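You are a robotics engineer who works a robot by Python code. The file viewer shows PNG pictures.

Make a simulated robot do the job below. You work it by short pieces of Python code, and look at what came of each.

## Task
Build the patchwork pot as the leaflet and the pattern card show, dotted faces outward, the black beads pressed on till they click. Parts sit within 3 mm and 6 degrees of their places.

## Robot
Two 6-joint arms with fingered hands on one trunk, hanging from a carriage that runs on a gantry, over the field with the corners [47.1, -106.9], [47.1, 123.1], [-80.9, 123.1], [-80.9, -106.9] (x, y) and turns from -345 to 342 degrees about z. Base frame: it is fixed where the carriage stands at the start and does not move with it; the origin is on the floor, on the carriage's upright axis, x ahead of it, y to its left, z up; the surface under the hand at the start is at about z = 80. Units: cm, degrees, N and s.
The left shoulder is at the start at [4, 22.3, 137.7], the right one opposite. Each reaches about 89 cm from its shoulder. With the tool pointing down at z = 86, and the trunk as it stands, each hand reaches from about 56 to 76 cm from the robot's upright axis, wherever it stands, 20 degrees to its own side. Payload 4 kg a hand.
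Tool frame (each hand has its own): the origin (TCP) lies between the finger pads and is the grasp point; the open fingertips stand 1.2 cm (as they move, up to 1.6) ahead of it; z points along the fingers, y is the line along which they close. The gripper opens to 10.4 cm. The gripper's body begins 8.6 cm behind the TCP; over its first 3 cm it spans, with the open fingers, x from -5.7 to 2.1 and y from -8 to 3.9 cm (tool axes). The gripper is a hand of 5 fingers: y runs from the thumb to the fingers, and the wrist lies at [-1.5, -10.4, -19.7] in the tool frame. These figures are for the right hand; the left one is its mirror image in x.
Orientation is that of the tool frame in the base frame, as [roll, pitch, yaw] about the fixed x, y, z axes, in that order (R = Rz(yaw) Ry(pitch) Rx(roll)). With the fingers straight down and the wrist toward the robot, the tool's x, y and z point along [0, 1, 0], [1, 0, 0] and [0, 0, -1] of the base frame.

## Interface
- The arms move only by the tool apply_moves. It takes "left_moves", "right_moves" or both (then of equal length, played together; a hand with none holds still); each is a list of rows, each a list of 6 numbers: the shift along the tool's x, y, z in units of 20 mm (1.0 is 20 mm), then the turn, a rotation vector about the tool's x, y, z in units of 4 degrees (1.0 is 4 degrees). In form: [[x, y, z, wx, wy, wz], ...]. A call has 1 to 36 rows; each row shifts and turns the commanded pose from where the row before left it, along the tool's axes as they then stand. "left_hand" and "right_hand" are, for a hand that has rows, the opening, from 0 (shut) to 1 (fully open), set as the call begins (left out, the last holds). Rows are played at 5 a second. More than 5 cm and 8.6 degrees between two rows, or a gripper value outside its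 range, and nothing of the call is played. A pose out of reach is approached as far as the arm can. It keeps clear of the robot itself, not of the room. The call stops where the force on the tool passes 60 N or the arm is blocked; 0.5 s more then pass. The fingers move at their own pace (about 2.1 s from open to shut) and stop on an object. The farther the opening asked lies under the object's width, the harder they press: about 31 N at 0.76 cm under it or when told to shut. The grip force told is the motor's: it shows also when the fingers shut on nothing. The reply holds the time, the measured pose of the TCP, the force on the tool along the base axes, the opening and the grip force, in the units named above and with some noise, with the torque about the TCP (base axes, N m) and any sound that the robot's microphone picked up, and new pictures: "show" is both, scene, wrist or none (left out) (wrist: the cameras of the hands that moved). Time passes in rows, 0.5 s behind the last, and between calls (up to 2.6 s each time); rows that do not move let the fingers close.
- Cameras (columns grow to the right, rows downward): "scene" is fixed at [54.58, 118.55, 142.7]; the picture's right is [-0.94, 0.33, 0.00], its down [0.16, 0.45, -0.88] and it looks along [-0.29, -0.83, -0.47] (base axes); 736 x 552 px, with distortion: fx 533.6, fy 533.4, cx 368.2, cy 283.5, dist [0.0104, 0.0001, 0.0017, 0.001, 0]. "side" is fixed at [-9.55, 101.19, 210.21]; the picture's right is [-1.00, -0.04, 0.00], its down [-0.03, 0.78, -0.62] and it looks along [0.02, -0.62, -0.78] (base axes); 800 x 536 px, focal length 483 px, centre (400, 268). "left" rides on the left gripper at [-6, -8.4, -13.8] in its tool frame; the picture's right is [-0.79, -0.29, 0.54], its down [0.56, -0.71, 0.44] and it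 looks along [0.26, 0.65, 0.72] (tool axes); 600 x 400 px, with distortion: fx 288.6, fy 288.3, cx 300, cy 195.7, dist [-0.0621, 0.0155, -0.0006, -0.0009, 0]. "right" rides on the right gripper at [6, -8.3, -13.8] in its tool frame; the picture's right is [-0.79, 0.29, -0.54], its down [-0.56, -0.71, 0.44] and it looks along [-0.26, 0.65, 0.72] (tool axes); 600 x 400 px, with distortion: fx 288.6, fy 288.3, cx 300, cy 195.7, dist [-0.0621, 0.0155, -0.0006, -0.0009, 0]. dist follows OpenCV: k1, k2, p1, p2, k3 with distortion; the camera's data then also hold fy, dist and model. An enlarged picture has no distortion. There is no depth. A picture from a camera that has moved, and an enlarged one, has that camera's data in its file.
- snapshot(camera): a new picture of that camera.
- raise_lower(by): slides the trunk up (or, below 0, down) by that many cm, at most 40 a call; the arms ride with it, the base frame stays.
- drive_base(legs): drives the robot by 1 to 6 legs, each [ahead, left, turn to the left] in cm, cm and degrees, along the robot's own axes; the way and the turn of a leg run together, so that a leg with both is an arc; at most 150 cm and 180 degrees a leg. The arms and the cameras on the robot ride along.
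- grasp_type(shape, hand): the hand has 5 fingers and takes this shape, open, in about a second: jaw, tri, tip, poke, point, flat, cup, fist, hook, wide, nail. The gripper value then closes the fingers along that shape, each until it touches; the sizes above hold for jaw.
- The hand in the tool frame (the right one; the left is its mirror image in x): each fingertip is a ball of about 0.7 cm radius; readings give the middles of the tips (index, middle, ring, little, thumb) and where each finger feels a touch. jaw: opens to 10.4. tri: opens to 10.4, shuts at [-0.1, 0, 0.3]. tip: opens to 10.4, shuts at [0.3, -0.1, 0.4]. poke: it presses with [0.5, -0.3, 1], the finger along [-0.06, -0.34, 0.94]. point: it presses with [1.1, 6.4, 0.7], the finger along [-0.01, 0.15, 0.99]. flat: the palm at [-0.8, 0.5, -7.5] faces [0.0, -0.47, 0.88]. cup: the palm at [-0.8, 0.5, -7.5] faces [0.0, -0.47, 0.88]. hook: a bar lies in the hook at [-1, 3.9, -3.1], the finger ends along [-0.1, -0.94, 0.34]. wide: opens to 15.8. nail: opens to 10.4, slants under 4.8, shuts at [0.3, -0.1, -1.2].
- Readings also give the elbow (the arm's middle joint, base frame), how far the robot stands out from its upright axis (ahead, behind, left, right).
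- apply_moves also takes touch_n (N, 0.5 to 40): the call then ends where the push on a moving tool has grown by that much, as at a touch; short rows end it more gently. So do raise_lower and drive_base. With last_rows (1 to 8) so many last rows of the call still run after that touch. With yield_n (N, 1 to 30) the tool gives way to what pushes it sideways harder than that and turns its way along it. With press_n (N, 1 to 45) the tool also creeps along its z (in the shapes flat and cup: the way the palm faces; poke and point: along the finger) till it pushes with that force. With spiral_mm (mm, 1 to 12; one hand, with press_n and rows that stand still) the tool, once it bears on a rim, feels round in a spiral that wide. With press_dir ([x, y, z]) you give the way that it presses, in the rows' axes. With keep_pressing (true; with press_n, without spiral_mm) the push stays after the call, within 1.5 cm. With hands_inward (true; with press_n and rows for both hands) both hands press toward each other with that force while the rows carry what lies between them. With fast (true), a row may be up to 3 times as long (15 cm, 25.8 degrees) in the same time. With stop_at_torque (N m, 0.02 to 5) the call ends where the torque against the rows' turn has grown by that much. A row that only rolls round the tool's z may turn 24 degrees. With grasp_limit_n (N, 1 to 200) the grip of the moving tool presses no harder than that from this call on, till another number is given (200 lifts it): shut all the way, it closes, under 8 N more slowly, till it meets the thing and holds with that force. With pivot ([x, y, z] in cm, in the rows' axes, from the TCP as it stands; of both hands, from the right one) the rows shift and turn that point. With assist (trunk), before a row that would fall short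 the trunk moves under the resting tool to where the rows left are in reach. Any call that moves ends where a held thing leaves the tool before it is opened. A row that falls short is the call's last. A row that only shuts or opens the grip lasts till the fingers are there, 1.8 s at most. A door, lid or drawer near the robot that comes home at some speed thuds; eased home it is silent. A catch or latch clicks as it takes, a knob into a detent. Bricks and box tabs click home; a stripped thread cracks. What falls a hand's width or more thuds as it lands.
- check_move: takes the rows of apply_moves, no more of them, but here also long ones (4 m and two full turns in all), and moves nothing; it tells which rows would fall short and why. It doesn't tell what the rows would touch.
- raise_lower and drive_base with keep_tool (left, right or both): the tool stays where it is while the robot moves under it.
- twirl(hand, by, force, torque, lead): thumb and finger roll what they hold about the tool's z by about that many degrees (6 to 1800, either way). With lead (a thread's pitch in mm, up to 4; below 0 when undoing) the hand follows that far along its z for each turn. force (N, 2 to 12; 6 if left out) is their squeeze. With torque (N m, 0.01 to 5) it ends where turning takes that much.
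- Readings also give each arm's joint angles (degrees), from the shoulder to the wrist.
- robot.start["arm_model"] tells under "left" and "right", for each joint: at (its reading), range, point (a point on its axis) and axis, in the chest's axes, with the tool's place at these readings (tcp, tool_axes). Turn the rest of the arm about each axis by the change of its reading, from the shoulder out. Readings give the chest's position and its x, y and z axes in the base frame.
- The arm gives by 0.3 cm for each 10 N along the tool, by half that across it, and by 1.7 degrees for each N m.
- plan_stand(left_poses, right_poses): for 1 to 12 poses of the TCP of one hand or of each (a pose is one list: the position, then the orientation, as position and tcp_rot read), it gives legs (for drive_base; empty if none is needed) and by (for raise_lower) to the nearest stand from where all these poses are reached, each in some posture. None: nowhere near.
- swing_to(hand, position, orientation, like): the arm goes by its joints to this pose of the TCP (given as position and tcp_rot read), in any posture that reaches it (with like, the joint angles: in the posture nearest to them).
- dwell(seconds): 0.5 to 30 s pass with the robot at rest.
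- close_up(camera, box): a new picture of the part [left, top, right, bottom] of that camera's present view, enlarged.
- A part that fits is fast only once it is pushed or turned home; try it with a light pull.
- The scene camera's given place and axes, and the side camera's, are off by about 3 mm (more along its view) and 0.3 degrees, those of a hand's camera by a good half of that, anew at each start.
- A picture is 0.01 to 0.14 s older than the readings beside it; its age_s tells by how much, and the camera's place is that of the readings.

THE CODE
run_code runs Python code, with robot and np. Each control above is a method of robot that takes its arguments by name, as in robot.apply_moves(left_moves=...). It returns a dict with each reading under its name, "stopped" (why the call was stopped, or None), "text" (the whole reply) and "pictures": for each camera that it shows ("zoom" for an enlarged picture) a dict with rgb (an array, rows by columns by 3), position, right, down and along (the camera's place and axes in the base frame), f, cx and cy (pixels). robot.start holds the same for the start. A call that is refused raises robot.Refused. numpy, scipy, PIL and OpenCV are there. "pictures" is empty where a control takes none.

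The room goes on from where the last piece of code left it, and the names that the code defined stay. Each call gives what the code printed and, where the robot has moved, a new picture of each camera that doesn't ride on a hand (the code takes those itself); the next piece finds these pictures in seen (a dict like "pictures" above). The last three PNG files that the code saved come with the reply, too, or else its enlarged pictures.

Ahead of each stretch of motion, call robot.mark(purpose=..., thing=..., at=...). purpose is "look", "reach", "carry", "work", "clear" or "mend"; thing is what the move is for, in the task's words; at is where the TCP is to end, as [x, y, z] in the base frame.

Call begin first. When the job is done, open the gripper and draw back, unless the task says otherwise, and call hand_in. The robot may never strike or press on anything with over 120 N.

Request:
begin()

```text
The code runs in /workdir/runs/start0.
time_s: 0.0
left_position: [50.91, 33.4, 106.35]
left_tcp_rot: [-179.9, 0.0, 90.0]
left_force: [0.6, 0.7, 0.5]
left_wrist_torque: [-0.01, -0.01, 0.02]
left_grip_width: 10.36
left_gripper_force: 0.1
left_shape: jaw
left_fingertips: [[-1.13, 5.78, 0.19], [1.08, 5.95, 0.39], [3.12, 5.9, -0.02], [5.44, 5.42, -1.79], [0.03, -5.95, 0.15]]
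left_joint angles: [15.0, 16.8, 0.0, 119.5, 15.7, -96.3, 8.2]
left_elbow: [15.29, 32.47, 106.48]
right_position: [58.94, -20.17, 101.59]
right_tcp_rot: [180.0, 0.0, 90.0]
right_force: [0.3, 0.5, 0.6]
right_wrist_torque: [0.03, -0.03, 0.02]
right_grip_width: 10.32
right_gripper_force: 0.1
right_shape: jaw
right_fingertips: [[1.03, 5.8, 0.28], [-1.02, 5.89, 0.35], [-3.12, 5.93, -0.02], [-5.52, 5.5, -1.78], [0.0, -5.89, 0.23]]
right_joint angles: [24.1, -11.8, 0.0, 96.8, -11.5, -83.8, -1.4]
right_elbow: [20.45, -15.2, 108.13]
trunk travel left (down, up): [-55.0, 25.0]
robot x, y, heading: [0.2, -0.07, -0.0]
stands out: [66.5, 9.4, 39.6, 28.9]
chest position: [-0.0, 0.1, 137.76]
chest axes: [[1.0, 0.0, 0.0], [0.0, 1.0, 0.0], [0.0, 0.0, 1.0]]
at 0 s; pictures: scene, side
```

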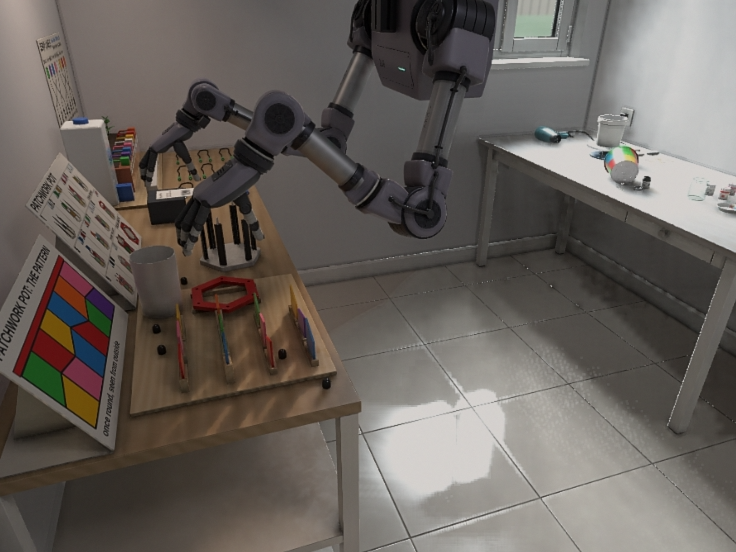

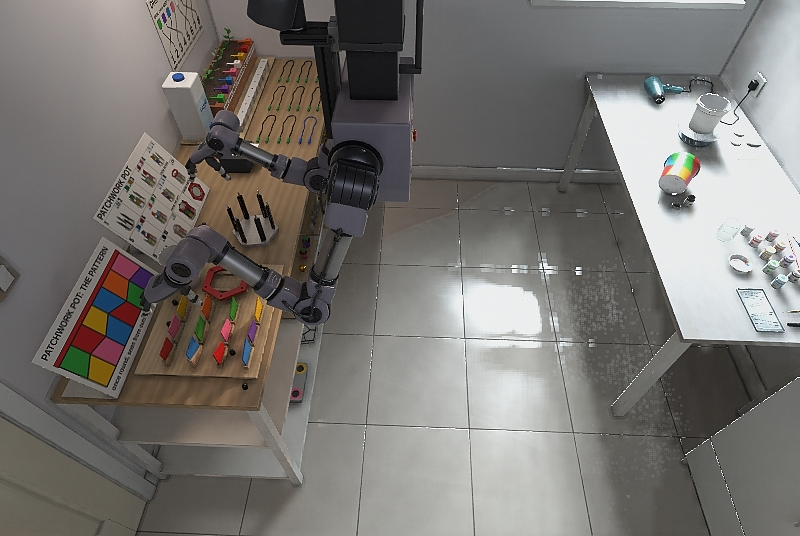

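```python
from PIL import Image
import cv2, os, json
print(robot.start.keys())
def save(p,name):
    Image.fromarray(p['rgb']).save(name)
def cu(cam,box,name):
    r=robot.close_up(camera=cam,box=box)
    p=r['pictures']['zoom']
    save(p,name)
    return p
p1=cu('side',[85,120,225,280],'a.png')
p2=cu('side',[25,230,165,410],'b.png')
p3=cu('scene',[15,140,155,320],'c.png')
print(p1['rgb'].shape,{k:v for k,v in p1.items() if k!='rgb'})
print(robot.start['arm_model'])
```

```text
dict_keys(['stopped', 'text', 'time_s', 'left_position', 'left_tcp_rot', 'left_force', 'left_wrist_torque', 'left_grip_width', 'left_gripper_force', 'left_shape', 'left_fingertips', 'left_joint angles', 'left_elbow', 'right_position', 'right_tcp_rot', 'right_force', 'right_wrist_torque', 'right_grip_width', 'right_gripper_force', 'right_shape', 'right_fingertips', 'right_joint angles', 'right_elbow', 'trunk travel left (down, up)', 'robot x, y, heading', 'stands out', 'chest position', 'chest axes', 'pictures', 'arm_model'])
(536, 800, 3) {'position': array([ -9.55, 101.19, 210.21]), 'right': array([-0.9992, -0.0401,  0.    ]), 'down': array([-0.0314,  0.7833, -0.6208]), 'along': array([ 0.0249, -0.6203, -0.784 ]), 'f': 1618.2, 'cx': 1220.8, 'cy': 495.8, 'age_s': 0.096}
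{'left': {'at': [14.99, 16.82, 0.0, 119.49, 15.66, -96.34, 8.25], 'range': [[-66.0, 170.0], [-23.0, 147.0], [0.0, 0.0], [2.0, 144.0], [-164.0, 164.0], [-115.0, 115.0], [-172.0, 172.0]], 'point': [[4.0, 15.24, 0.0], [4.0, 22.3, 0.0], [6.56, 25.29, -9.54], [15.44, 32.26, -31.03], [24.64, 31.61, -26.36], [40.46, 34.81, -11.53], [43.77, 34.82, -15.92]], 'axis': [[0.0, -1.0, 0.0], [0.966, 0.0, 0.2587], [0.0, 0.0, 0.0], [0.0749, -0.9572, -0.2796], [-0.719, 0.1425, -0.6803], [-0.1144, -0.9897, -0.0864], [-0.6019, -0.0001, 0.7986]], 'slides': [False, False, False, False, False, False, False], 'tcp': [50.91, 33.32, -31.26], 'tool_axes': [[-0.0002, 1.0, 0.0], [1.0, 0.0002, 0.0001], [0.0001, 0.0, -1.0]]}, 'right': {'at': [24.11, -11.76, 0.0, 96.79, -11.52, -83.75, -1.39], 'range': [[-66.0, 170.0], [-23.0, 147.0], [0.0, 0.0], [2.0, 144.0], [-164.0, 164.0], [-115.0, 115.0], [-172.0, 172.0]], 'point': [[4.0, -15.23, 0.0], [4.0, -22.3, 0.0], [8.13, -20.19, -9.22], [20.52, -15.28, -29.51], [30.54, -14.91, -27.0], [48.47, -21.67, -16.35], [51.78, -21.67, -20.75]], 'axis': [[0.0, -1.0, 0.0], [-0.9128, 0.0, -0.4085], [0.0, 0.0, 0.0], [0.0833, -0.979, -0.186], [0.8591, -0.0241, 0.5112], [-0.0193, -0.9997, -0.0147], [0.6019, 0.0002, -0.7986]], 'slides': [False, False, False, False, False, False, False], 'tcp': [58.91, -20.17, -36.08], 'tool_axes': [[0.0, 1.0, 0.0002], [1.0, 0.0, 0.0001], [0.0001, 0.0002, -1.0]]}}
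at 0 s; pictures: a.png, b.png, c.png
```

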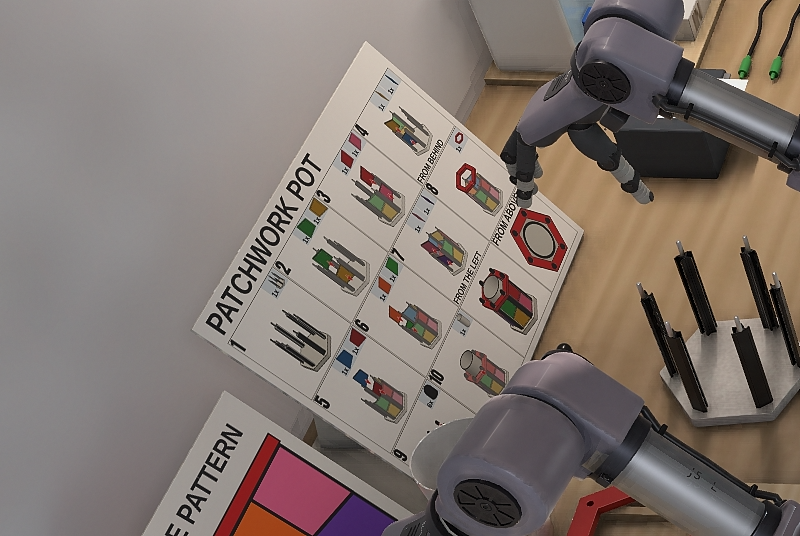

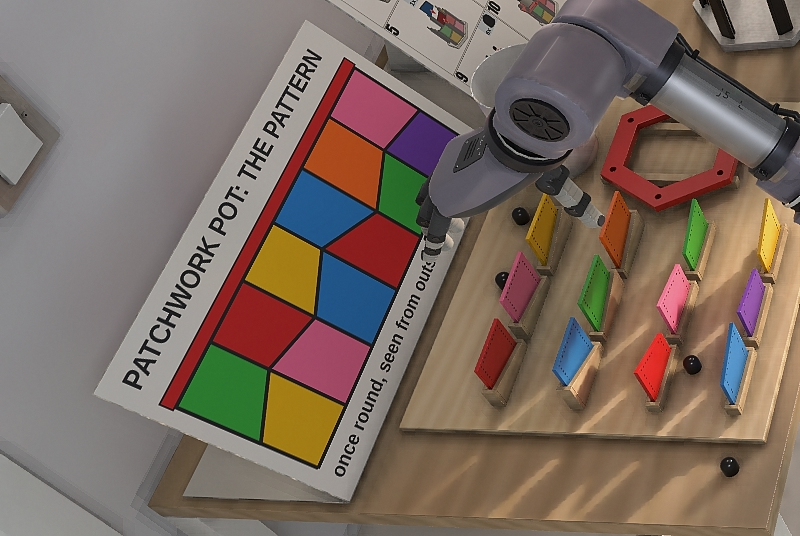

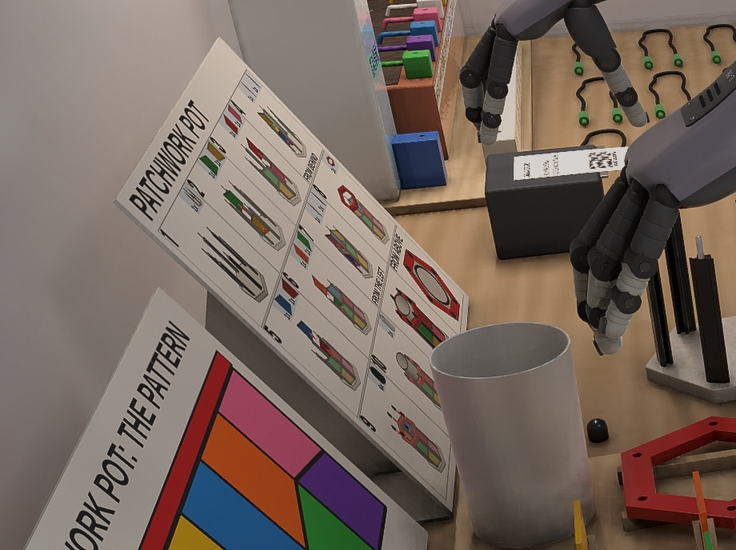

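```python
pl=robot.snapshot(camera='left')['pictures']; pr=robot.snapshot(camera='right')['pictures']
print(pl.keys(),{k:v for k,v in pl['left'].items() if k!='rgb'})
save(pl['left'],'a.png'); save(pr['right'],'b.png')
p3=cu('side',[125,180,295,400],'c.png')
```

```text
dict_keys(['left']) {'position': array([ 42.67,  27.26, 120.41]), 'right': array([-0.2887, -0.7884, -0.5432]), 'down': array([-0.7063,  0.5584, -0.4351]), 'along': array([ 0.6464,  0.2581, -0.7181]), 'f': 288.6, 'cx': 300.0, 'cy': 195.7, 'fy': 288.3, 'dist': array([-0.0621,  0.0155, -0.0006, -0.0009,  0.    ]), 'model': 'radial', 'age_s': 0.087}
at 0 s; pictures: a.png, b.png, c.png
```

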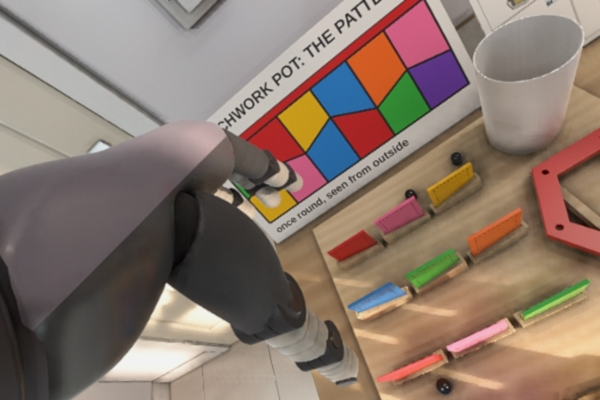

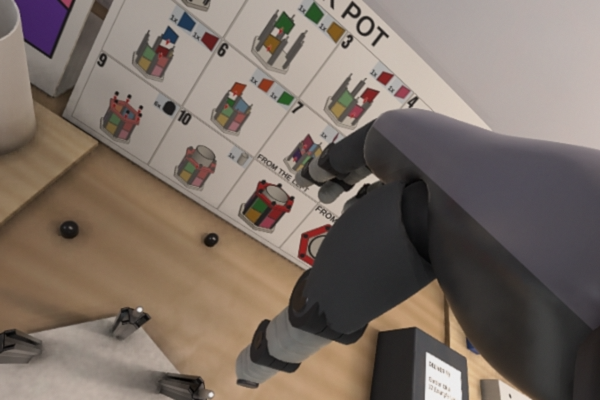

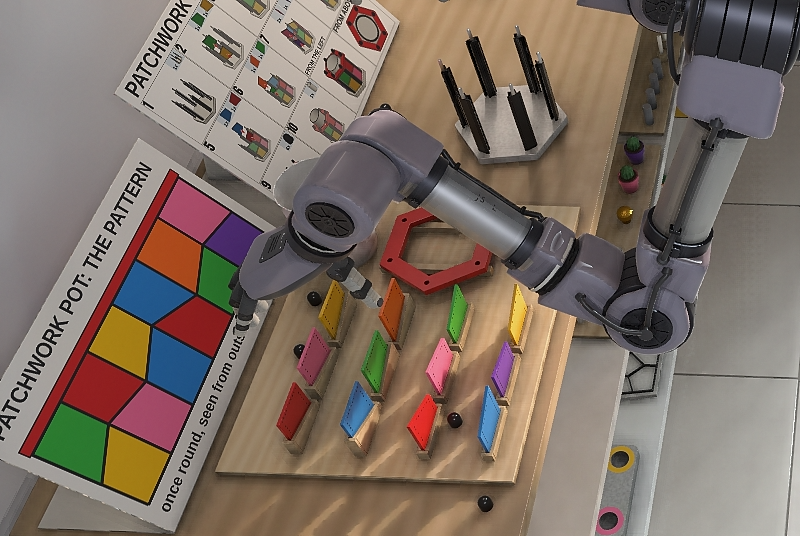

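```python
def ray(p,u,v):
    if 'dist' in p and p['dist'] is not None and np.any(p['dist']):
        K=np.array([[p['f'],0,p['cx']],[0,p.get('fy',p['f']),p['cy']],[0,0,1]])
        q=cv2.undistortPoints(np.array([[[u,v]]],float),K,np.array(p['dist']))[0,0]
        x,y=q
    else:
        x=(u-p['cx'])/p['f']; y=(v-p['cy'])/p.get('fy',p['f'])
    d=np.array(p['along'])+x*np.array(p['right'])+y*np.array(p['down'])
    return np.array(p['position'],float),d/np.linalg.norm(d)
def proj(p,X):
    X=np.atleast_2d(np.array(X,float))-np.array(p['position'])
    z=X@np.array(p['along']); x=X@np.array(p['right'])/z; y=X@np.array(p['down'])/z
    if 'dist' in p and p['dist'] is not None and np.any(p['dist']):
        k1,k2,p1,p2,k3=p['dist']; r2=x*x+y*y; s=1+k1*r2+k2*r2*r2+k3*r2**3
        x,y=x*s+2*p1*x*y+p2*(r2+2*x*x), y*s+p1*(r2+2*y*y)+2*p2*x*y
    return np.stack([p['f']*x+p['cx'],p.get('fy',p['f'])*y+p['cy']],1)
def onz(p,u,v,z):
    o,d=ray(p,u,v); return o+d*(z-o[2])/d[2]
def tri(obs):
    A=np.zeros((3,3));b=np.zeros(3)
    rs=[ray(*o) for o in obs]
    for o,d in rs:
        M=np.eye(3)-np.outer(d,d);A+=M;b+=M@o
    X=np.linalg.solve(A,b)
    return X,[float(np.linalg.norm(np.cross(X-o,d))) for o,d in rs]
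# leaflet corners
c1=tri([(p1,365,42),(robot.close_up(camera='scene',box=[15,140,155,320])['pictures']['zoom'],219,38)])
sc=robot.close_up(camera='scene',box=[15,140,155,320])['pictures']['zoom']
c2=tri([(p1,192,329),(sc,113,201)])
c3=tri([(p1,585,231),(sc,469,297)])
print(c1,c2,c3)
LO=c2[0];LU=c1[0]-c2[0];LV=c3[0]-c1[0]
print(np.linalg.norm(LU),np.linalg.norm(LV),LU@LV)
def rect(p,O,U,V,W,H):
    a,b=np.meshgrid((np.arange(W)+.5)/W,(np.arange(H)+.5)/H)
    X=O+a[...,None]*U+b[...,None]*V
    q=proj(p,X.reshape(-1,3)).reshape(H,W,2).astype(np.float32)
    return cv2.remap(p['rgb'],q[...,0],q[...,1],cv2.INTER_CUBIC)
def rectzoom(cam,full,O,U,V,W,H):
    q=proj(full,[O,O+U,O+V,O+U+V]); 
    box=[int(max(0,q[:,0].min()-2)),int(max(0,q[:,1].min()-2)),int(min(full['rgb'].shape[1],q[:,0].max()+3)),int(min(full['rgb'].shape[0],q[:,1].max()+3))]
    p=robot.close_up(camera=cam,box=box)['pictures']['zoom']
    return rect(p,O,U,V,W,H)
side=robot.start['pictures']['side']; scene=robot.start['pictures']['scene']
im=np.hstack([rectzoom('side',side,LO+LU*i/2,LU/2,LV,700,1100) for i in range(2)])
Image.fromarray(im).save('a.png')
im=np.vstack([np.hstack([rectzoom('right',pr['right'],LO+LU*i/2+LV*j/2,LU/2,LV/2,700,550) for i in range(2)]) for j in range(2)])
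Image.fromarray(im).save('b.png')
```

```text
(array([ 84.50755677, -36.04668426, 107.8160131 ]), [0.23357058641900605, 0.23357058641898523]) (array([ 84.90479823,   4.89864303, 107.47538168]), [0.1485617220750174, 0.14856172207499438]) (array([ 69.6629331 , -36.28801376,  82.06137748]), [0.13314684962737686, 0.13314684962737683])
40.94867101778953 29.727467898846868 7.005376878503391
at 0 s; pictures: a.png, b.png
```

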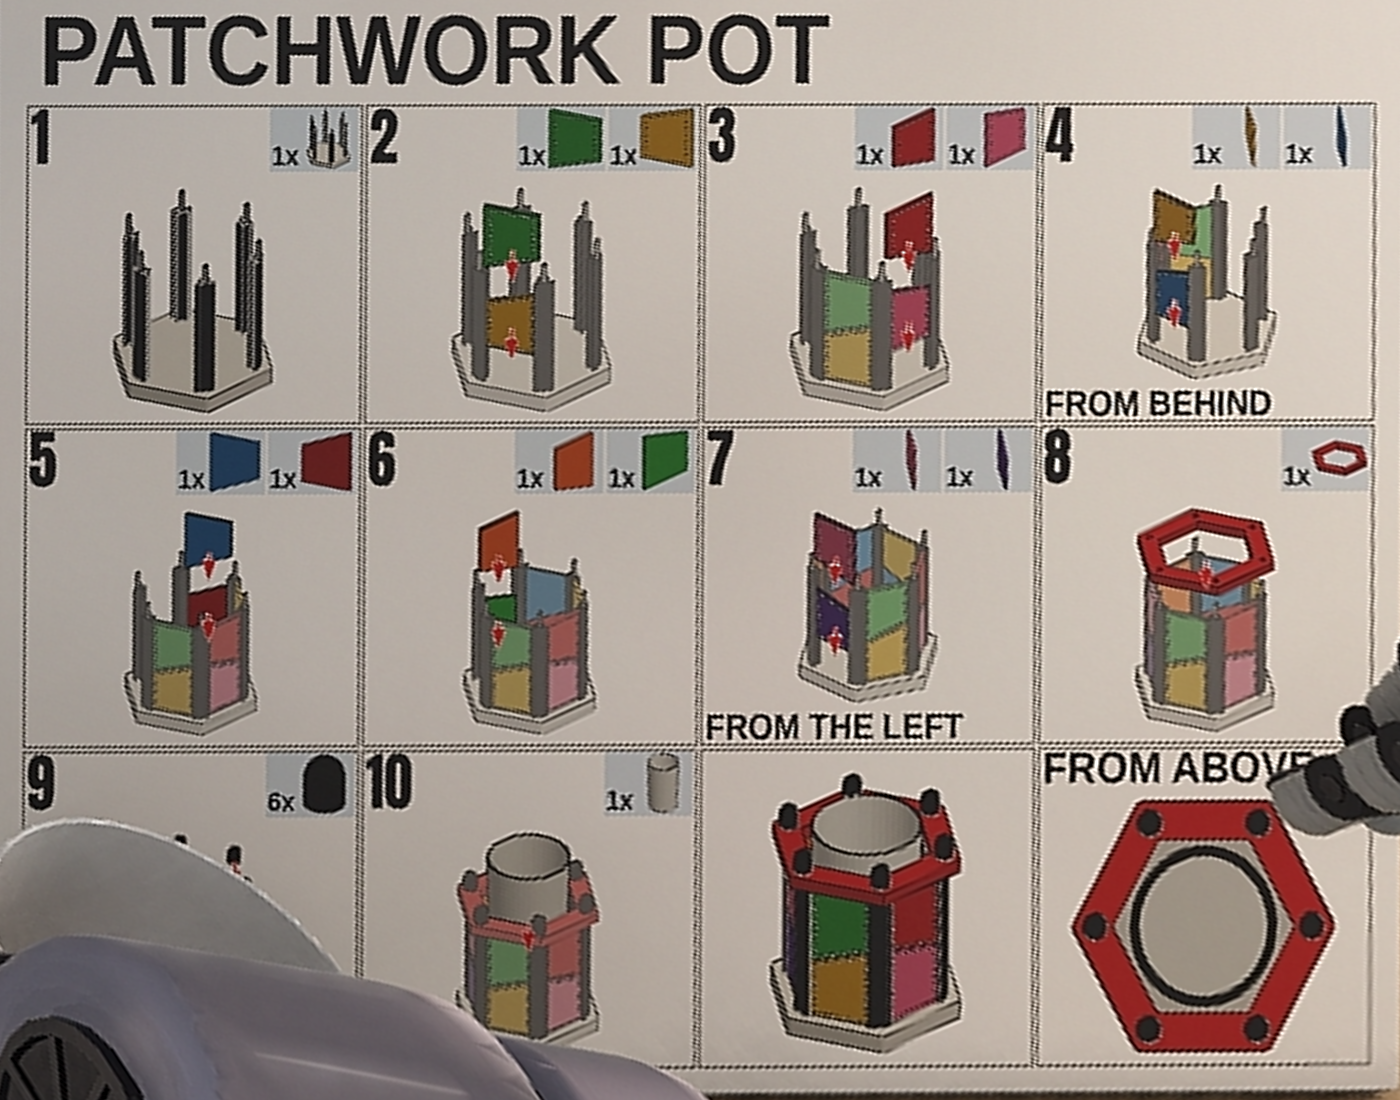

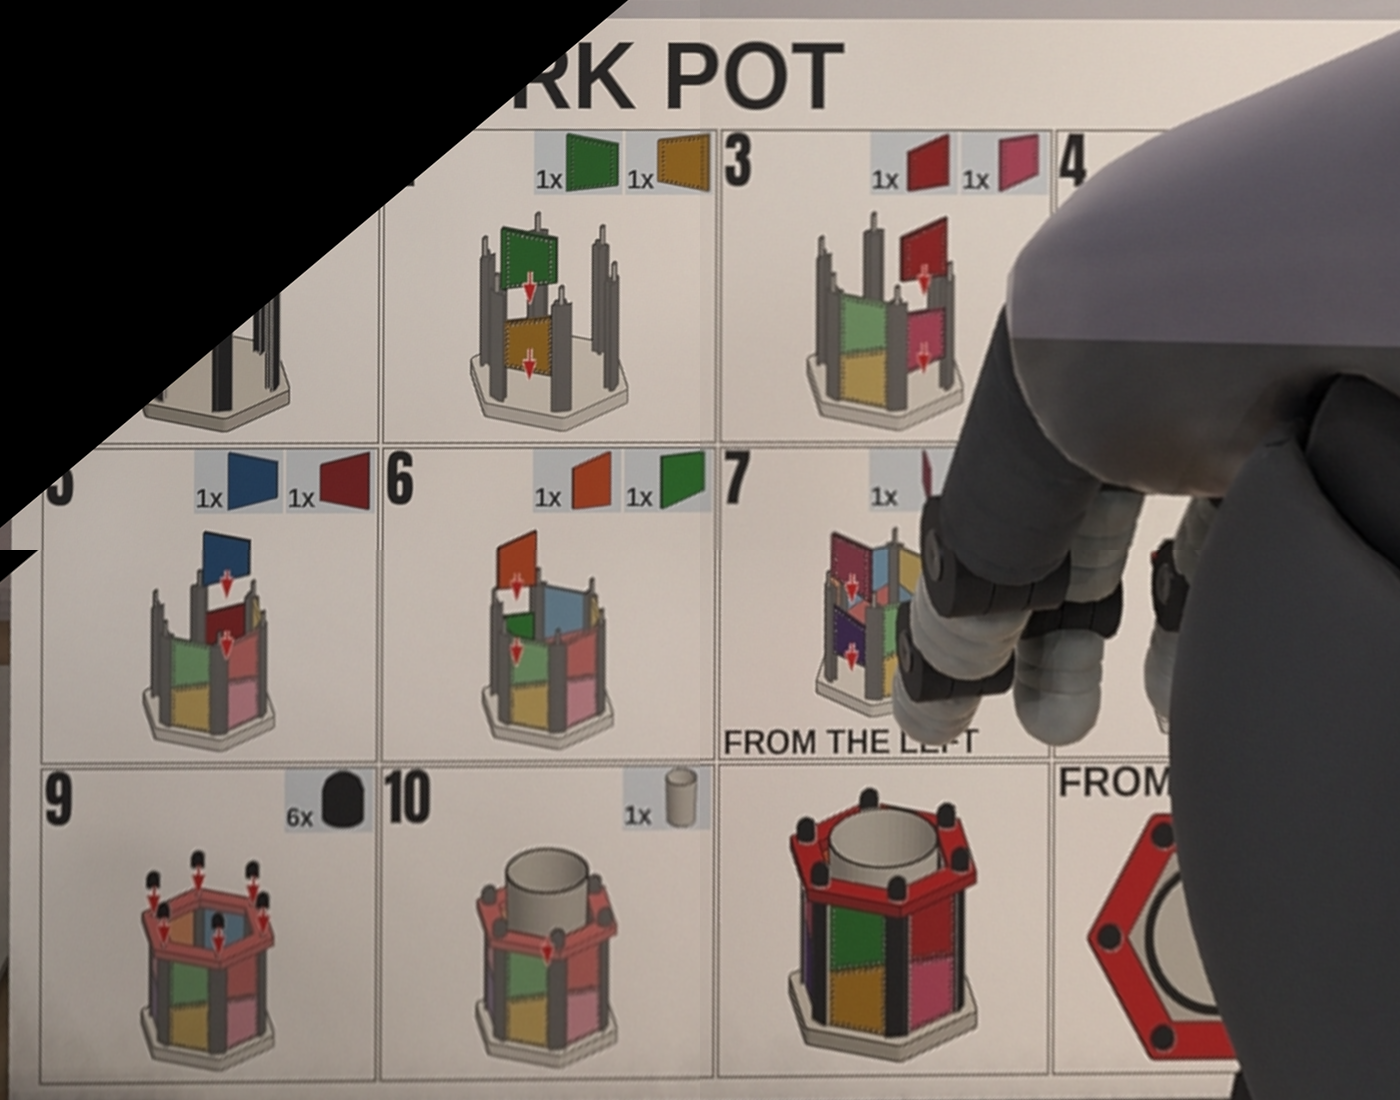

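```python
def zoom(cam,box):
    return robot.close_up(camera=cam,box=[int(b) for b in box])['pictures']['zoom']
sc2=zoom('scene',[0,230,200,460]); save(sc2,'a.png')
sc3=zoom('scene',[140,270,340,420]); save(sc3,'b.png')
s3=zoom('side',[150,285,280,395]); save(s3,'c.png')
```

```text
at 0 s; pictures: a.png, b.png, c.png
```

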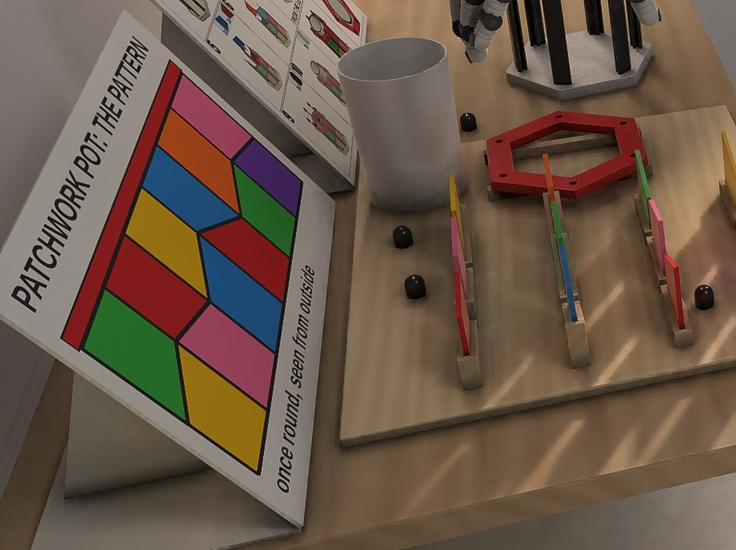

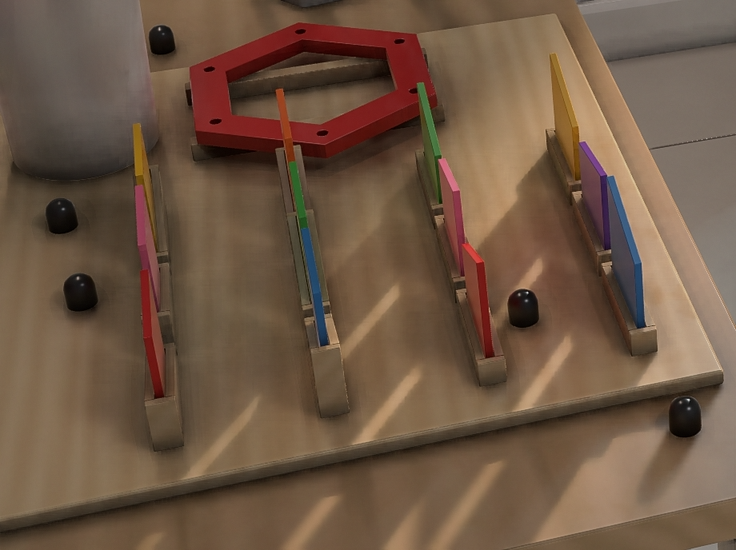

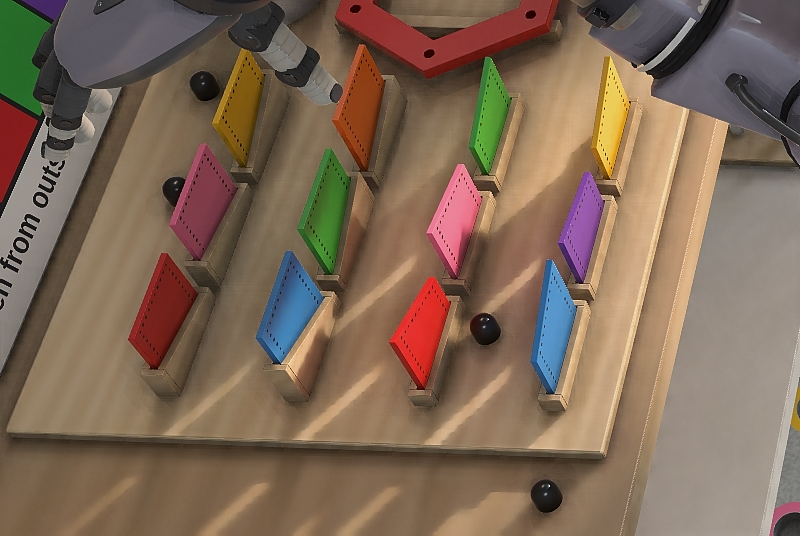

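```python
a=tri([(p2,307,20),(sc2,125,10)]); b=tri([(p2,350,503),(sc2,302,529)]); 
c=tri([(p2,347,59),(sc2,171,59)]); d=tri([(p2,161,405),(sc2,61,341)]); e=tri([(p2,320,468),(sc2,260,475)])
print(a,b,c,d,e)
U=c[0]-d[0]; V=e[0]-d[0]
im=rectzoom('side',side,d[0]-0.05*U-0.05*V,U*1.1,V*1.15,1200,600)
im2=rectzoom('scene',scene,d[0]-0.05*U-0.05*V,U*1.1,V*1.15,1200,600)
Image.fromarray(np.vstack([im,im2])).save('a.png')
print(np.linalg.norm(U),np.linalg.norm(V))
l1=zoom('left',[310,140,550,300]); save(l1,'b.png')
l2=zoom('left',[330,220,600,400]); save(l2,'c.png')
```

```text
(array([ 83.16269483,   7.61019231, 102.42553217]), [0.1444394008462224, 0.14443940084622187]) (array([71.60978756, 49.22575434, 81.52645879]), [0.01263017334084379, 0.012630173340824212]) (array([80.57281167,  9.00568391, 98.22321771]), [0.03895831886954283, 0.03895831886954373]) (array([80.97875168, 47.80948906, 97.8716645 ]), [0.07968620641601468, 0.07968620641603828]) (array([73.45966843, 47.44912401, 85.1186287 ]), [0.04732006271131218, 0.04732006271133619])
38.807520802970835 14.808997197130633
at 0 s; pictures: a.png, b.png, c.png
```

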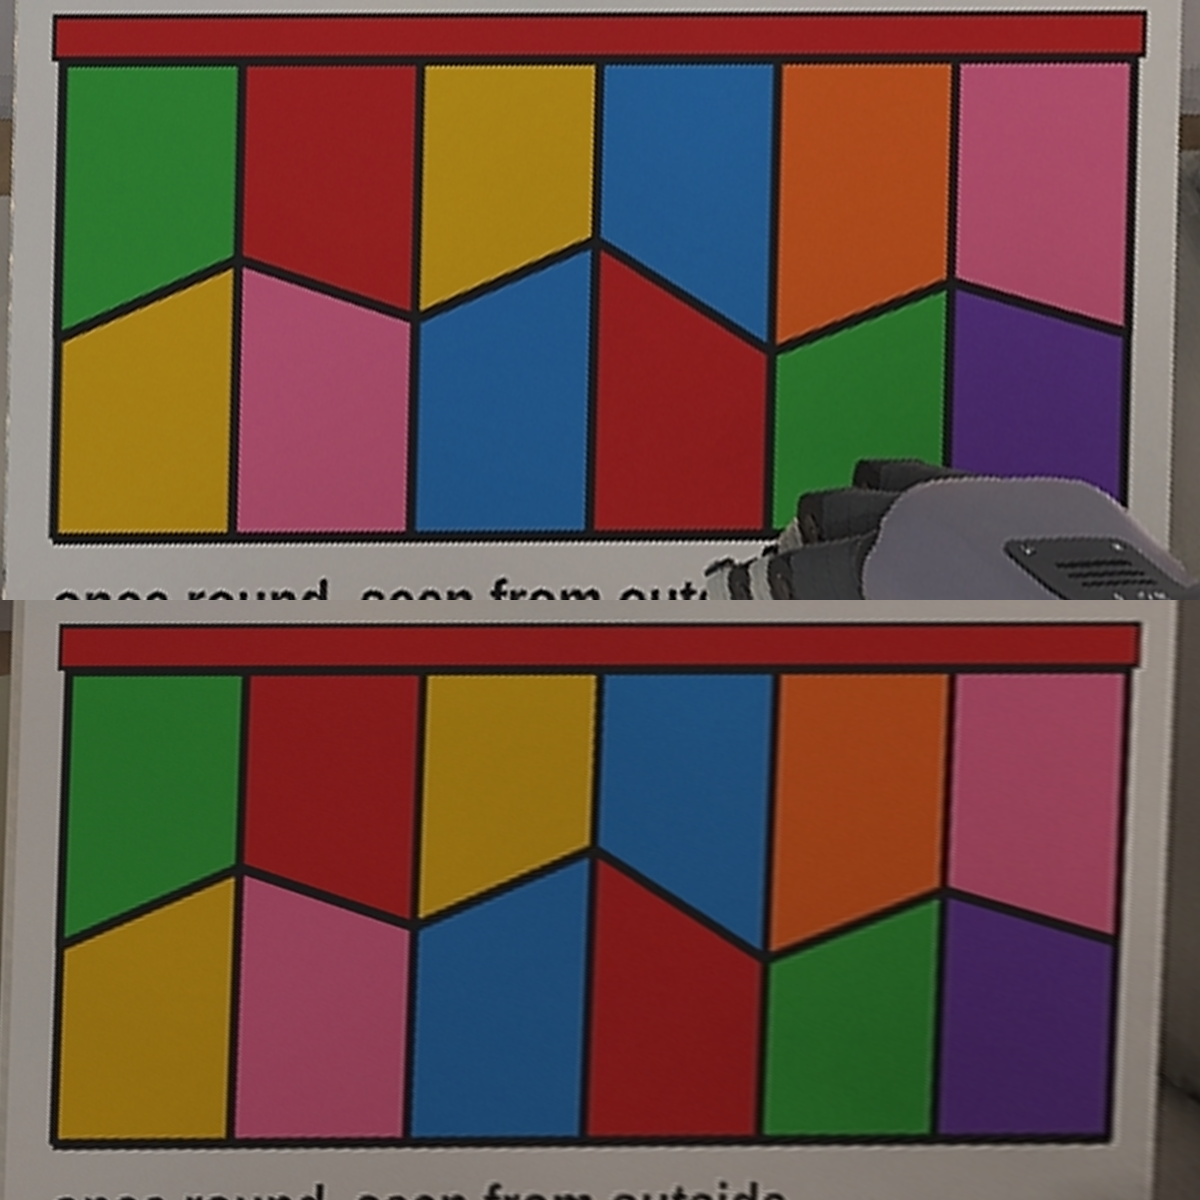

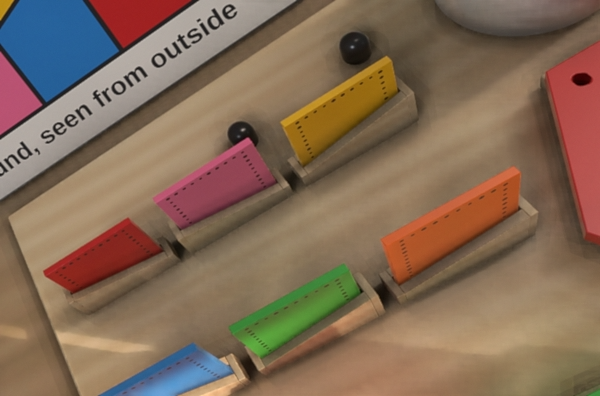

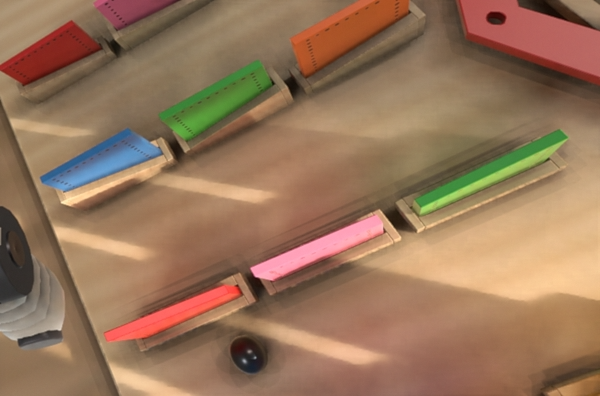

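```python
b1=zoom('side',[215,180,295,255]); save(b1,'a.png')
b2=zoom('scene',[180,190,280,280]); save(b2,'b.png')
b3=zoom('right',[0,280,240,400]); save(b3,'c.png')
print(b1['f'],b2['f'],b3['f'],b1['rgb'].shape,b2['rgb'].shape,b3['rgb'].shape)
```

```text
3452.2 3261.1 670.1 (536, 800, 3) (550, 736, 3) (396, 600, 3)
at 0 s; pictures: a.png, b.png, c.png
```

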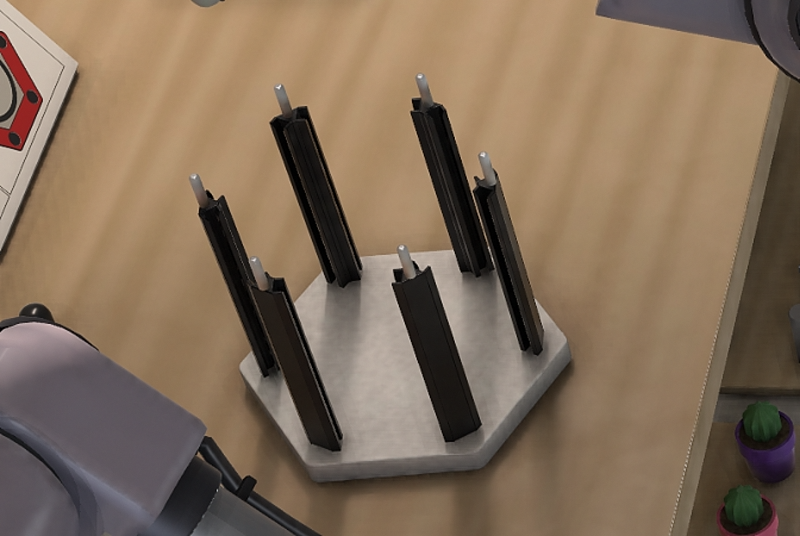

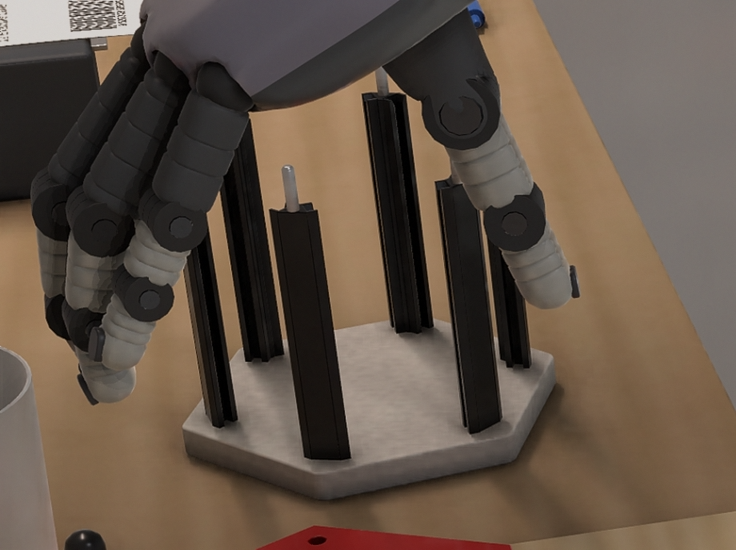

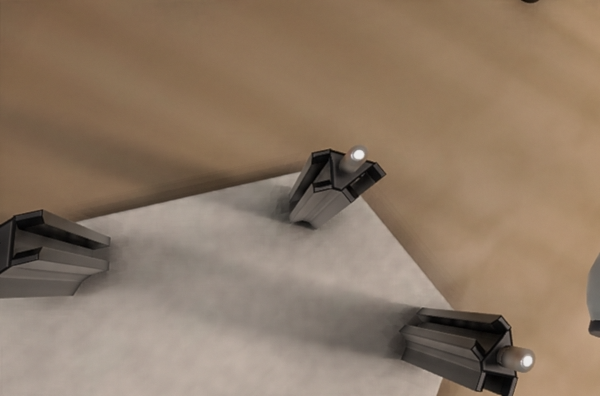

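```python
b4=zoom('right',[90,295,170,345]); save(b4,'a.png')
b5=zoom('right',[150,360,230,400]); save(b5,'b.png')
print(tri([(b1,254,259),(b2,288,167)]))
print(tri([(b1,194,176),(b3,358,154)]))
print(tri([(b1,279,86),(b3,527,360)]))
pins_px=[(254,259),(194,176),(279,86),(420,75),(484,154),(402,247)]
for z in (93,93.5,94):
    P=np.array([onz(b1,*q,z) for q in pins_px]); c=P.mean(0)
    print(z,c,np.linalg.norm(P-c,axis=1).round(2),np.degrees(np.arctan2(P[:,1]-c[1],P[:,0]-c[0])).round(1))
print('base',tri([(b1,310,467),(b2,323,471)]),tri([(b1,481,456),(b2,516,434)]),tri([(b1,239,366),(b2,182,427)]),tri([(b1,571,345),(b2,554,356)]))
print(tri([(b1,314,482),(b2,326,500)]))
```

```text
(array([49.43060919, -8.96446728, 95.56583653]), [0.20400415629958527, 0.2040041562995859])
(array([ 53.95713998, -14.77106473,  95.25964957]), [0.07299998382493228, 0.07299998382493005])
(array([ 51.48302194, -20.99371653,  95.3489105 ]), [0.020874370291464554, 0.02087437029146499])
93 [ 48.45030332 -18.07558615  93.        ] [6.94 6.91 6.9  6.93 6.93 6.9 ] [  68.7    8.7  -51.5 -111.1 -171.4  128.5]
93.5 [ 48.20288286 -17.56681733  93.5       ] [6.91 6.88 6.87 6.9  6.9  6.87] [  68.7    8.7  -51.5 -111.1 -171.4  128.5]
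94 [ 47.95546241 -17.05804851  94.        ] [6.88 6.85 6.84 6.88 6.87 6.84] [  68.7    8.7  -51.5 -111.1 -171.4  128.5]
base (array([49.77975957, -7.3753834 , 82.80479001]), [0.13935375716491702, 0.13935375716491852]) (array([41.67879294, -8.58141648, 82.64220841]), [0.10942107832716862, 0.10942107832716022]) (array([ 55.0157322 , -14.00400458,  82.64392104]), [0.15804369000852678, 0.15804369000851645]) (array([ 38.82007629, -16.32003595,  82.48245776]), [0.06775033915319117, 0.06775033915317964])
(array([49.88159531, -7.4718667 , 81.48549898]), [0.21965135961513163, 0.2196513596151384])
at 0 s; pictures: a.png, b.png
```

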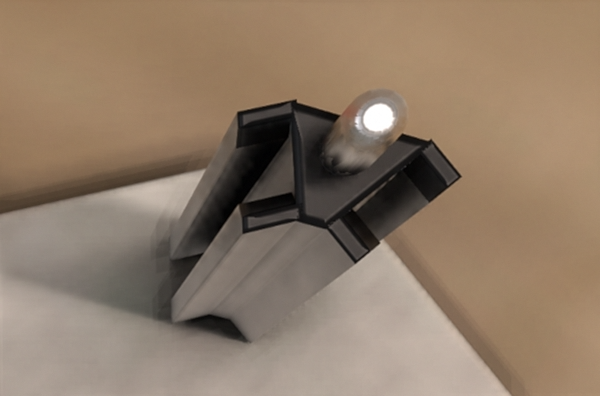

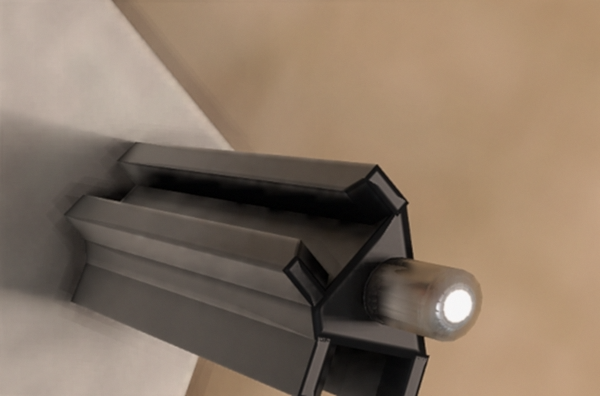

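```python
from scipy.spatial.transform import Rotation as Rot
from scipy.optimize import least_squares
AM=robot.start['arm_model']
def rv(v): return Rot.from_rotvec(v).as_matrix()
def Rz(a): 
    a=np.radians(a); return np.array([[np.cos(a),-np.sin(a),0],[np.sin(a),np.cos(a),0],[0,0,1]])
def rax(ax,a):
    K=np.array([[0,-ax[2],ax[1]],[ax[2],0,-ax[0]],[-ax[1],ax[0],0]])
    return np.eye(3)+np.sin(a)*K+(1-np.cos(a))*K@K
JI=[0,1,3,4,5,6]
MD={}
for h in AM:
    m=AM[h]
    MD[h]=dict(at=np.array(m['at'])[JI],rng=np.array(m['range'])[JI],pt=np.array(m['point'])[JI],ax=np.array([np.array(m['axis'][j])/np.linalg.norm(m['axis'][j]) for j in JI]),tcp=np.array(m['tcp']),R=Rot.from_matrix(np.array(m['tool_axes']).T).as_matrix())
def fk(h,q,full=False):
    m=MD[h];R=np.eye(3);t=np.zeros(3);pts=[];axs=[]
    for j in range(6):
        pts.append(R@m['pt'][j]+t);axs.append(R@m['ax'][j])
        Rj=rax(m['ax'][j],np.radians(q[j]-m['at'][j])); tj=m['pt'][j]-Rj@m['pt'][j]
        t=R@tj+t;R=R@Rj
    if full: return R@m['tcp']+t,R@m['R'],np.array(pts),np.array(axs)
    return R@m['tcp']+t,R@m['R']
def ik(h,p,R,q0,it=40,clip=True):
    q=np.array(q0,float);m=MD[h]
    for i in range(it):
        pp,RR,pts,axs=fk(h,q,True)
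        e=np.r_[p-pp,20*Rot.from_matrix(R@RR.T).as_rotvec()]
        if np.linalg.norm(e)<0.01:break
        J=np.vstack([np.cross(axs,pp-pts).T,20*axs.T])
        dq=np.degrees(np.linalg.solve(J.T@J+0.5*np.eye(6),J.T@e))
        s=np.abs(dq).max()
        if s>20:dq*=20/s
        q+=dq
        if clip:q=np.clip(q,m['rng'][:,0],m['rng'][:,1])
    return q,np.linalg.norm(e)
R0=np.array([[0,1,0],[1,0,0],[0,0,-1.]]).T
def Rd(az): return Rz(az)@R0
def toChest(st,p,R):
    # st=(x,y,heading,z)
    Q=Rz(-st[2]); return Q@(np.array(p,float)-np.array([st[0],st[1],st[3]])),Q@R
def margin(h,q):
    r=MD[h]['rng'];return np.minimum(q-r[:,0],r[:,1]-q).min()
# yaw range for right hand at various chest-relative points
for z in (-25,-40,-50,-58):
  print('z',z)
  for x in (20,30,40,50,60):
    row=[]
    for y in (-60,-45,-30,-15,0,15,30):
        q0,e=ik('right',np.array([x,y,z]),Rd(40),MD['right']['at'],100)
        if e>0.1: row.append('    --    ');continue
        lim=[]
        for s in (-1,1):
            q=q0.copy();a=40
            while abs(a-40)<260:
                q,e=ik('right',np.array([x,y,z]),Rd(a+s*10),q)
                if e>0.1:break
                a+=s*10
            lim.append(a)
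        row.append('%4d..%4d'%tuple(lim))
    print(x,' | '.join(row))
```

```text
z -25
20     --     |     --     |     --     |     --     |     --     |     --     |     --    
30     --     |     --     |     --     |     --     |     --     |     --     |     --    
40     --     |     --     |   30.. 100 |     --     |     --     |     --     |     --    
50 -100..  70 |  -60..  80 |  -70..  70 |     --     |     --     |     --     |     --    
60     --     | -110..  80 |  -90..  70 |    0..  70 |     --     |     --     |     --    
z -40
20     --     |     --     |     --     |     --     |     --     |     --     |     --    
30     --     |     --     |   20..  40 |     --     |     --     |     --     |     --    
40   20..  90 |   40.. 110 | -100.. 100 |   30..  70 |     --     |     --     |     --    
50 -150..  60 | -110..  90 | -110..  90 |   10..  90 |     --     |     --     |     --    
60     --     | -120..  70 | -130.. 110 |  -20.. 120 |     --     |     --     |     --    
z -50
20     --     |     --     | -130.. 130 |   40.. 100 |     --     |     --     |     --    
30   10.. 130 | -120.. 130 | -120.. 120 |   30.. 100 |     --     |     --     |     --    
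40 -170..  70 | -130.. 110 | -120.. 110 |   20.. 100 |     --     |     --     |     --    
50     --     | -160.. 100 | -140.. 120 |  -10.. 130 |     --     |     --     |     --    
60     --     | -100..  40 | -110..  80 |  -90..  90 |     --     |     --     |     --    
z -58
20     --     | -150.. 160 | -150.. 130 |   20.. 120 |     --     |     --     |     --    
30 -200..  80 | -150.. 140 | -140.. 130 |   10.. 120 |     --     |     --     |     --    
40 -140..  40 | -180.. 150 | -160.. 130 |    0.. 140 |     --     |     --     |     --    
50     --     | -130..  60 | -140.. 110 | -120.. 130 |     --     |     --     |     --    
60     --     |     --     |  -80..  50 |  -60..  70 |   20..  60 |     --     |     --
at 0 s; pictures: none, as the robot has not moved
```

```python
np.set_printoptions(precision=2,suppress=True,linewidth=160)
# far (small y) and near (large y) top corners in s3 and sc3
T={'Uy':((245,47),(137,125),(215,121),None),
'Up':((204,144),(139,187),(173,226),None),
'Ur':((164,254),(145,271),(132,336),(148,338)),
'Uo':((362,44),(280,90),(336,119),None),
'Ug':((329,150),(293,163),(301,232),(302,226)),
'Ub':((289,252),(307,231),(259,337),(317,293)),
'Lg':((488,57),(421,84),(472,142),(430,118)),
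'Lp':((462,164),(444,160),(431,233),(454,189)),
'Lr':((432,277),(468,244),(394,341),(480,260)),
'Ly':((608,57),(554,54),(595,147),(575,126)),
'Lv':((588,172),(584,143),(562,243),(604,175)),
'Lb':((550,260),(612,177),(536,360),(637,260))}
for k,v in T.items():
    a=tri([(s3,*v[0]),(sc3,*v[1])]); 
    b=tri([(s3,*v[2]),(sc3,*v[3])]) if v[3] else (None,[0])
    print(k,a[0],round(a[1][0],2),b[0],round(b[1][0],2))
print('ring',tri([(s3,430,53),(sc3,321,133)]),tri([(s3,530,13),(sc3,415,91)]),tri([(s3,355,10),(sc3,215,121)]))
print('beads',tri([(s3,204,86),(sc3,61,216)]),tri([(s3,177,191),(sc3,80,292)]),tri([(s3,485,329),(sc3,523,308)]),tri([(s3,546,496),(sc3,685,417)]))
print(tri([(pr['right'],69,230),(sc3,162,40)]),onz(pr['right'],211,240,82.2))
print('board',tri([(s3,604,454),(sc3,721,371)]))
```

```text
Uy [60.62 17.91 88.14] 0.18 None 0
Up [60.63 25.43 88.57] 0.13 None 0
Ur [60.63 32.97 88.25] 0.13 [60.73 38.33 88.03] 0.16
Uo [52.86 17.95 88.94] 0.19 None 0
Ug [52.88 25.54 88.52] 0.13 [53.04 31.07 88.06] 0.16
Ub [52.89 32.94 88.9 ] 0.18 [52.95 38.51 88.87] 0.13
Lg [45.13 17.93 87.91] 0.2 [44.91 24.15 88.57] 0.52
Lp [45.08 25.37 87.09] 0.19 [45.19 30.98 88.49] 0.02
Lr [45.11 32.89 86.38] 0.18 [45.16 38.43 88.9 ] 0.07
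Ly [37.35 18.02 88.52] 0.17 [37.39 23.51 86.68] 0.13
Lv [37.36 25.38 86.66] 0.2 [37.4  31.05 87.84] 0.11
Lb [37.4  32.83 88.82] 0.18 [37.41 38.38 87.11] 0.04
ring (array([50.83, 15.06, 84.08]), [0.09375462153255168, 0.09375462153257368]) (array([44.95, 11.73, 84.12]), [0.21252538742766952, 0.21252538742766378]) (array([56.61, 11.98, 84.3 ]), [0.09647151036318236, 0.09647151036319442])
beads (array([65.44, 17.42, 82.86]), [0.0939287439087891, 0.09392874390879619]) (array([64.5 , 25.39, 82.83]), [0.11468583216953658, 0.11468583216953084]) (array([42.71, 34.14, 82.58]), [0.07911225185802427, 0.0791122518580379]) (array([36.79, 44.28, 81.56]), [0.0851472237100555, 0.08514722371004887])
(array([59.38, -5.15, 81.56]), [0.10128102732776688, 0.10128102732778198]) [ 66.22 -17.68  82.2 ]
board (array([34.07, 41.46, 81.57]), [0.0017082790339144954, 0.0017082790339342099])
at 0 s; pictures: none, as the robot has not moved
```

```python
import time
def raxN(ax,a):
    K=np.array([[0,-ax[2],ax[1]],[ax[2],0,-ax[0]],[-ax[1],ax[0],0]])
    return np.eye(3)+np.sin(a)[:,None,None]*K+(1-np.cos(a))[:,None,None]*(K@K)
def fkN(h,q):
    m=MD[h];N=len(q);R=np.tile(np.eye(3),(N,1,1));t=np.zeros((N,3));pts=np.zeros((N,6,3));axs=np.zeros((N,6,3))
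    for j in range(6):
        pts[:,j]=R@m['pt'][j]+t;axs[:,j]=R@m['ax'][j]
        Rj=raxN(m['ax'][j],np.radians(q[:,j]-m['at'][j])); tj=m['pt'][j]-Rj@m['pt'][j]
        t=np.einsum('nij,nj->ni',R,tj)+t;R=R@Rj
    return R@m['tcp']+t,R@m['R'],pts,axs
def ikN(h,p,R,q0,it=25,mg=0):
    q=np.array(q0,float).copy();m=MD[h];N=len(q);err=np.full(N,9.);act=np.arange(N)
    for i in range(it):
        pp,RR,pts,axs=fkN(h,q[act])
        e=np.c_[p[act]-pp,20*Rot.from_matrix(R[act]@RR.transpose(0,2,1)).as_rotvec()]
        en=np.linalg.norm(e,axis=1);err[act]=en
        k=en>0.02
        if not k.any():break
        act=act[k];e=e[k];pp=pp[k];pts=pts[k];axs=axs[k]
        JT=np.concatenate([np.cross(axs,pp[:,None]-pts),20*axs],2)
        dq=np.degrees(np.linalg.solve(JT@JT.transpose(0,2,1)+0.5*np.eye(6),(JT@e[...,None]))[...,0])
        s=np.abs(dq).max(1,keepdims=True);dq*=np.minimum(1,25/np.maximum(s,1e-9))
        q[act]=np.clip(q[act]+dq,m['rng'][:,0]+mg,m['rng'][:,1]-mg)
    return q,err
# reach table for the right hand (left = mirror), same posture family as now
GX=np.arange(-10,81,5.);GY=np.arange(-85,6,5.);GZ=np.arange(-65,-19,5.);GA=np.arange(-200,201,10.)
XX,YY,ZZ=np.meshgrid(GX,GY,GZ,indexing='ij');PP=np.c_[XX.ravel(),YY.ravel(),ZZ.ravel()];N=len(PP)
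t0=time.time()
QT=np.zeros((len(GA),N,6));ET=np.zeros((len(GA),N))
i0=20
QT[i0],ET[i0]=ikN('right',PP,np.tile(Rd(0),(N,1,1)),np.tile(MD['right']['at'],(N,1)),60)
for rng_,s in ((range(i0+1,len(GA)),-1),(range(i0-1,-1,-1),1)):
    for i in rng_:
        QT[i],ET[i]=ikN('right',PP,np.tile(Rd(GA[i]),(N,1,1)),QT[i+s],20)
print(time.time()-t0,(ET<0.1).mean())
r=MD['right']['rng'];MG=np.minimum(QT-r[:,0],r[:,1]-QT).min(2);MG[ET>0.1]=-10
MG=MG.reshape(len(GA),len(GX),len(GY),len(GZ))
for a in (-140,-80,0,40,100,130):
    print('az',a,' (rows x, cols y) min over z -55..-40')
    M=MG[list(GA).index(a)][:,:,2:6].min(2)
    for i,x in enumerate(GX):
        if (M[i]>0).any(): print('%4d '%x+''.join('#' if v>8 else '+' if v>0 else '.' for v in M[i]))
```

```text
17.921712636947632 0.1694007161678265
az -140  (rows x, cols y) min over z -55..-40
az -80  (rows x, cols y) min over z -55..-40
  20 ..........+........
  25 ..........#........
  30 .......#+.#+.......
  35 .........##+.......
  40 ..##.######+.......
  45 ....########+......
  50 ....########+......
  55 .....#######++.....
  60 ........#####+.....
az 0  (rows x, cols y) min over z -55..-40
  30 ..........+........
  35 ..........+++......
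  40 ...#....#####......
  45 ....#########+.....
  50 ....#########+.....
  55 .....#########+....
  60 .......#######+....
  65 ........######++...
  70 ............++.....
az 40  (rows x, cols y) min over z -55..-40
  30 ...........+..+....
  35 ..........##+++....
  40 .....#..######+....
  45 .....##########....
  50 ......#########+...
  55 .......########+...
  60 .........#######+..
  65 ...........#####+..
az 100  (rows x, cols y) min over z -55..-40
  25 ...........+++.....
  30 ......#.....#......
  35 ...........#+......
  40 ........###+.......
  45 ........+++........
  55 ............++++++.
az 130  (rows x, cols y) min over z -55..-40
  20 ....+..............
  30 ......+............
at 0 s; pictures: none, as the robot has not moved
```

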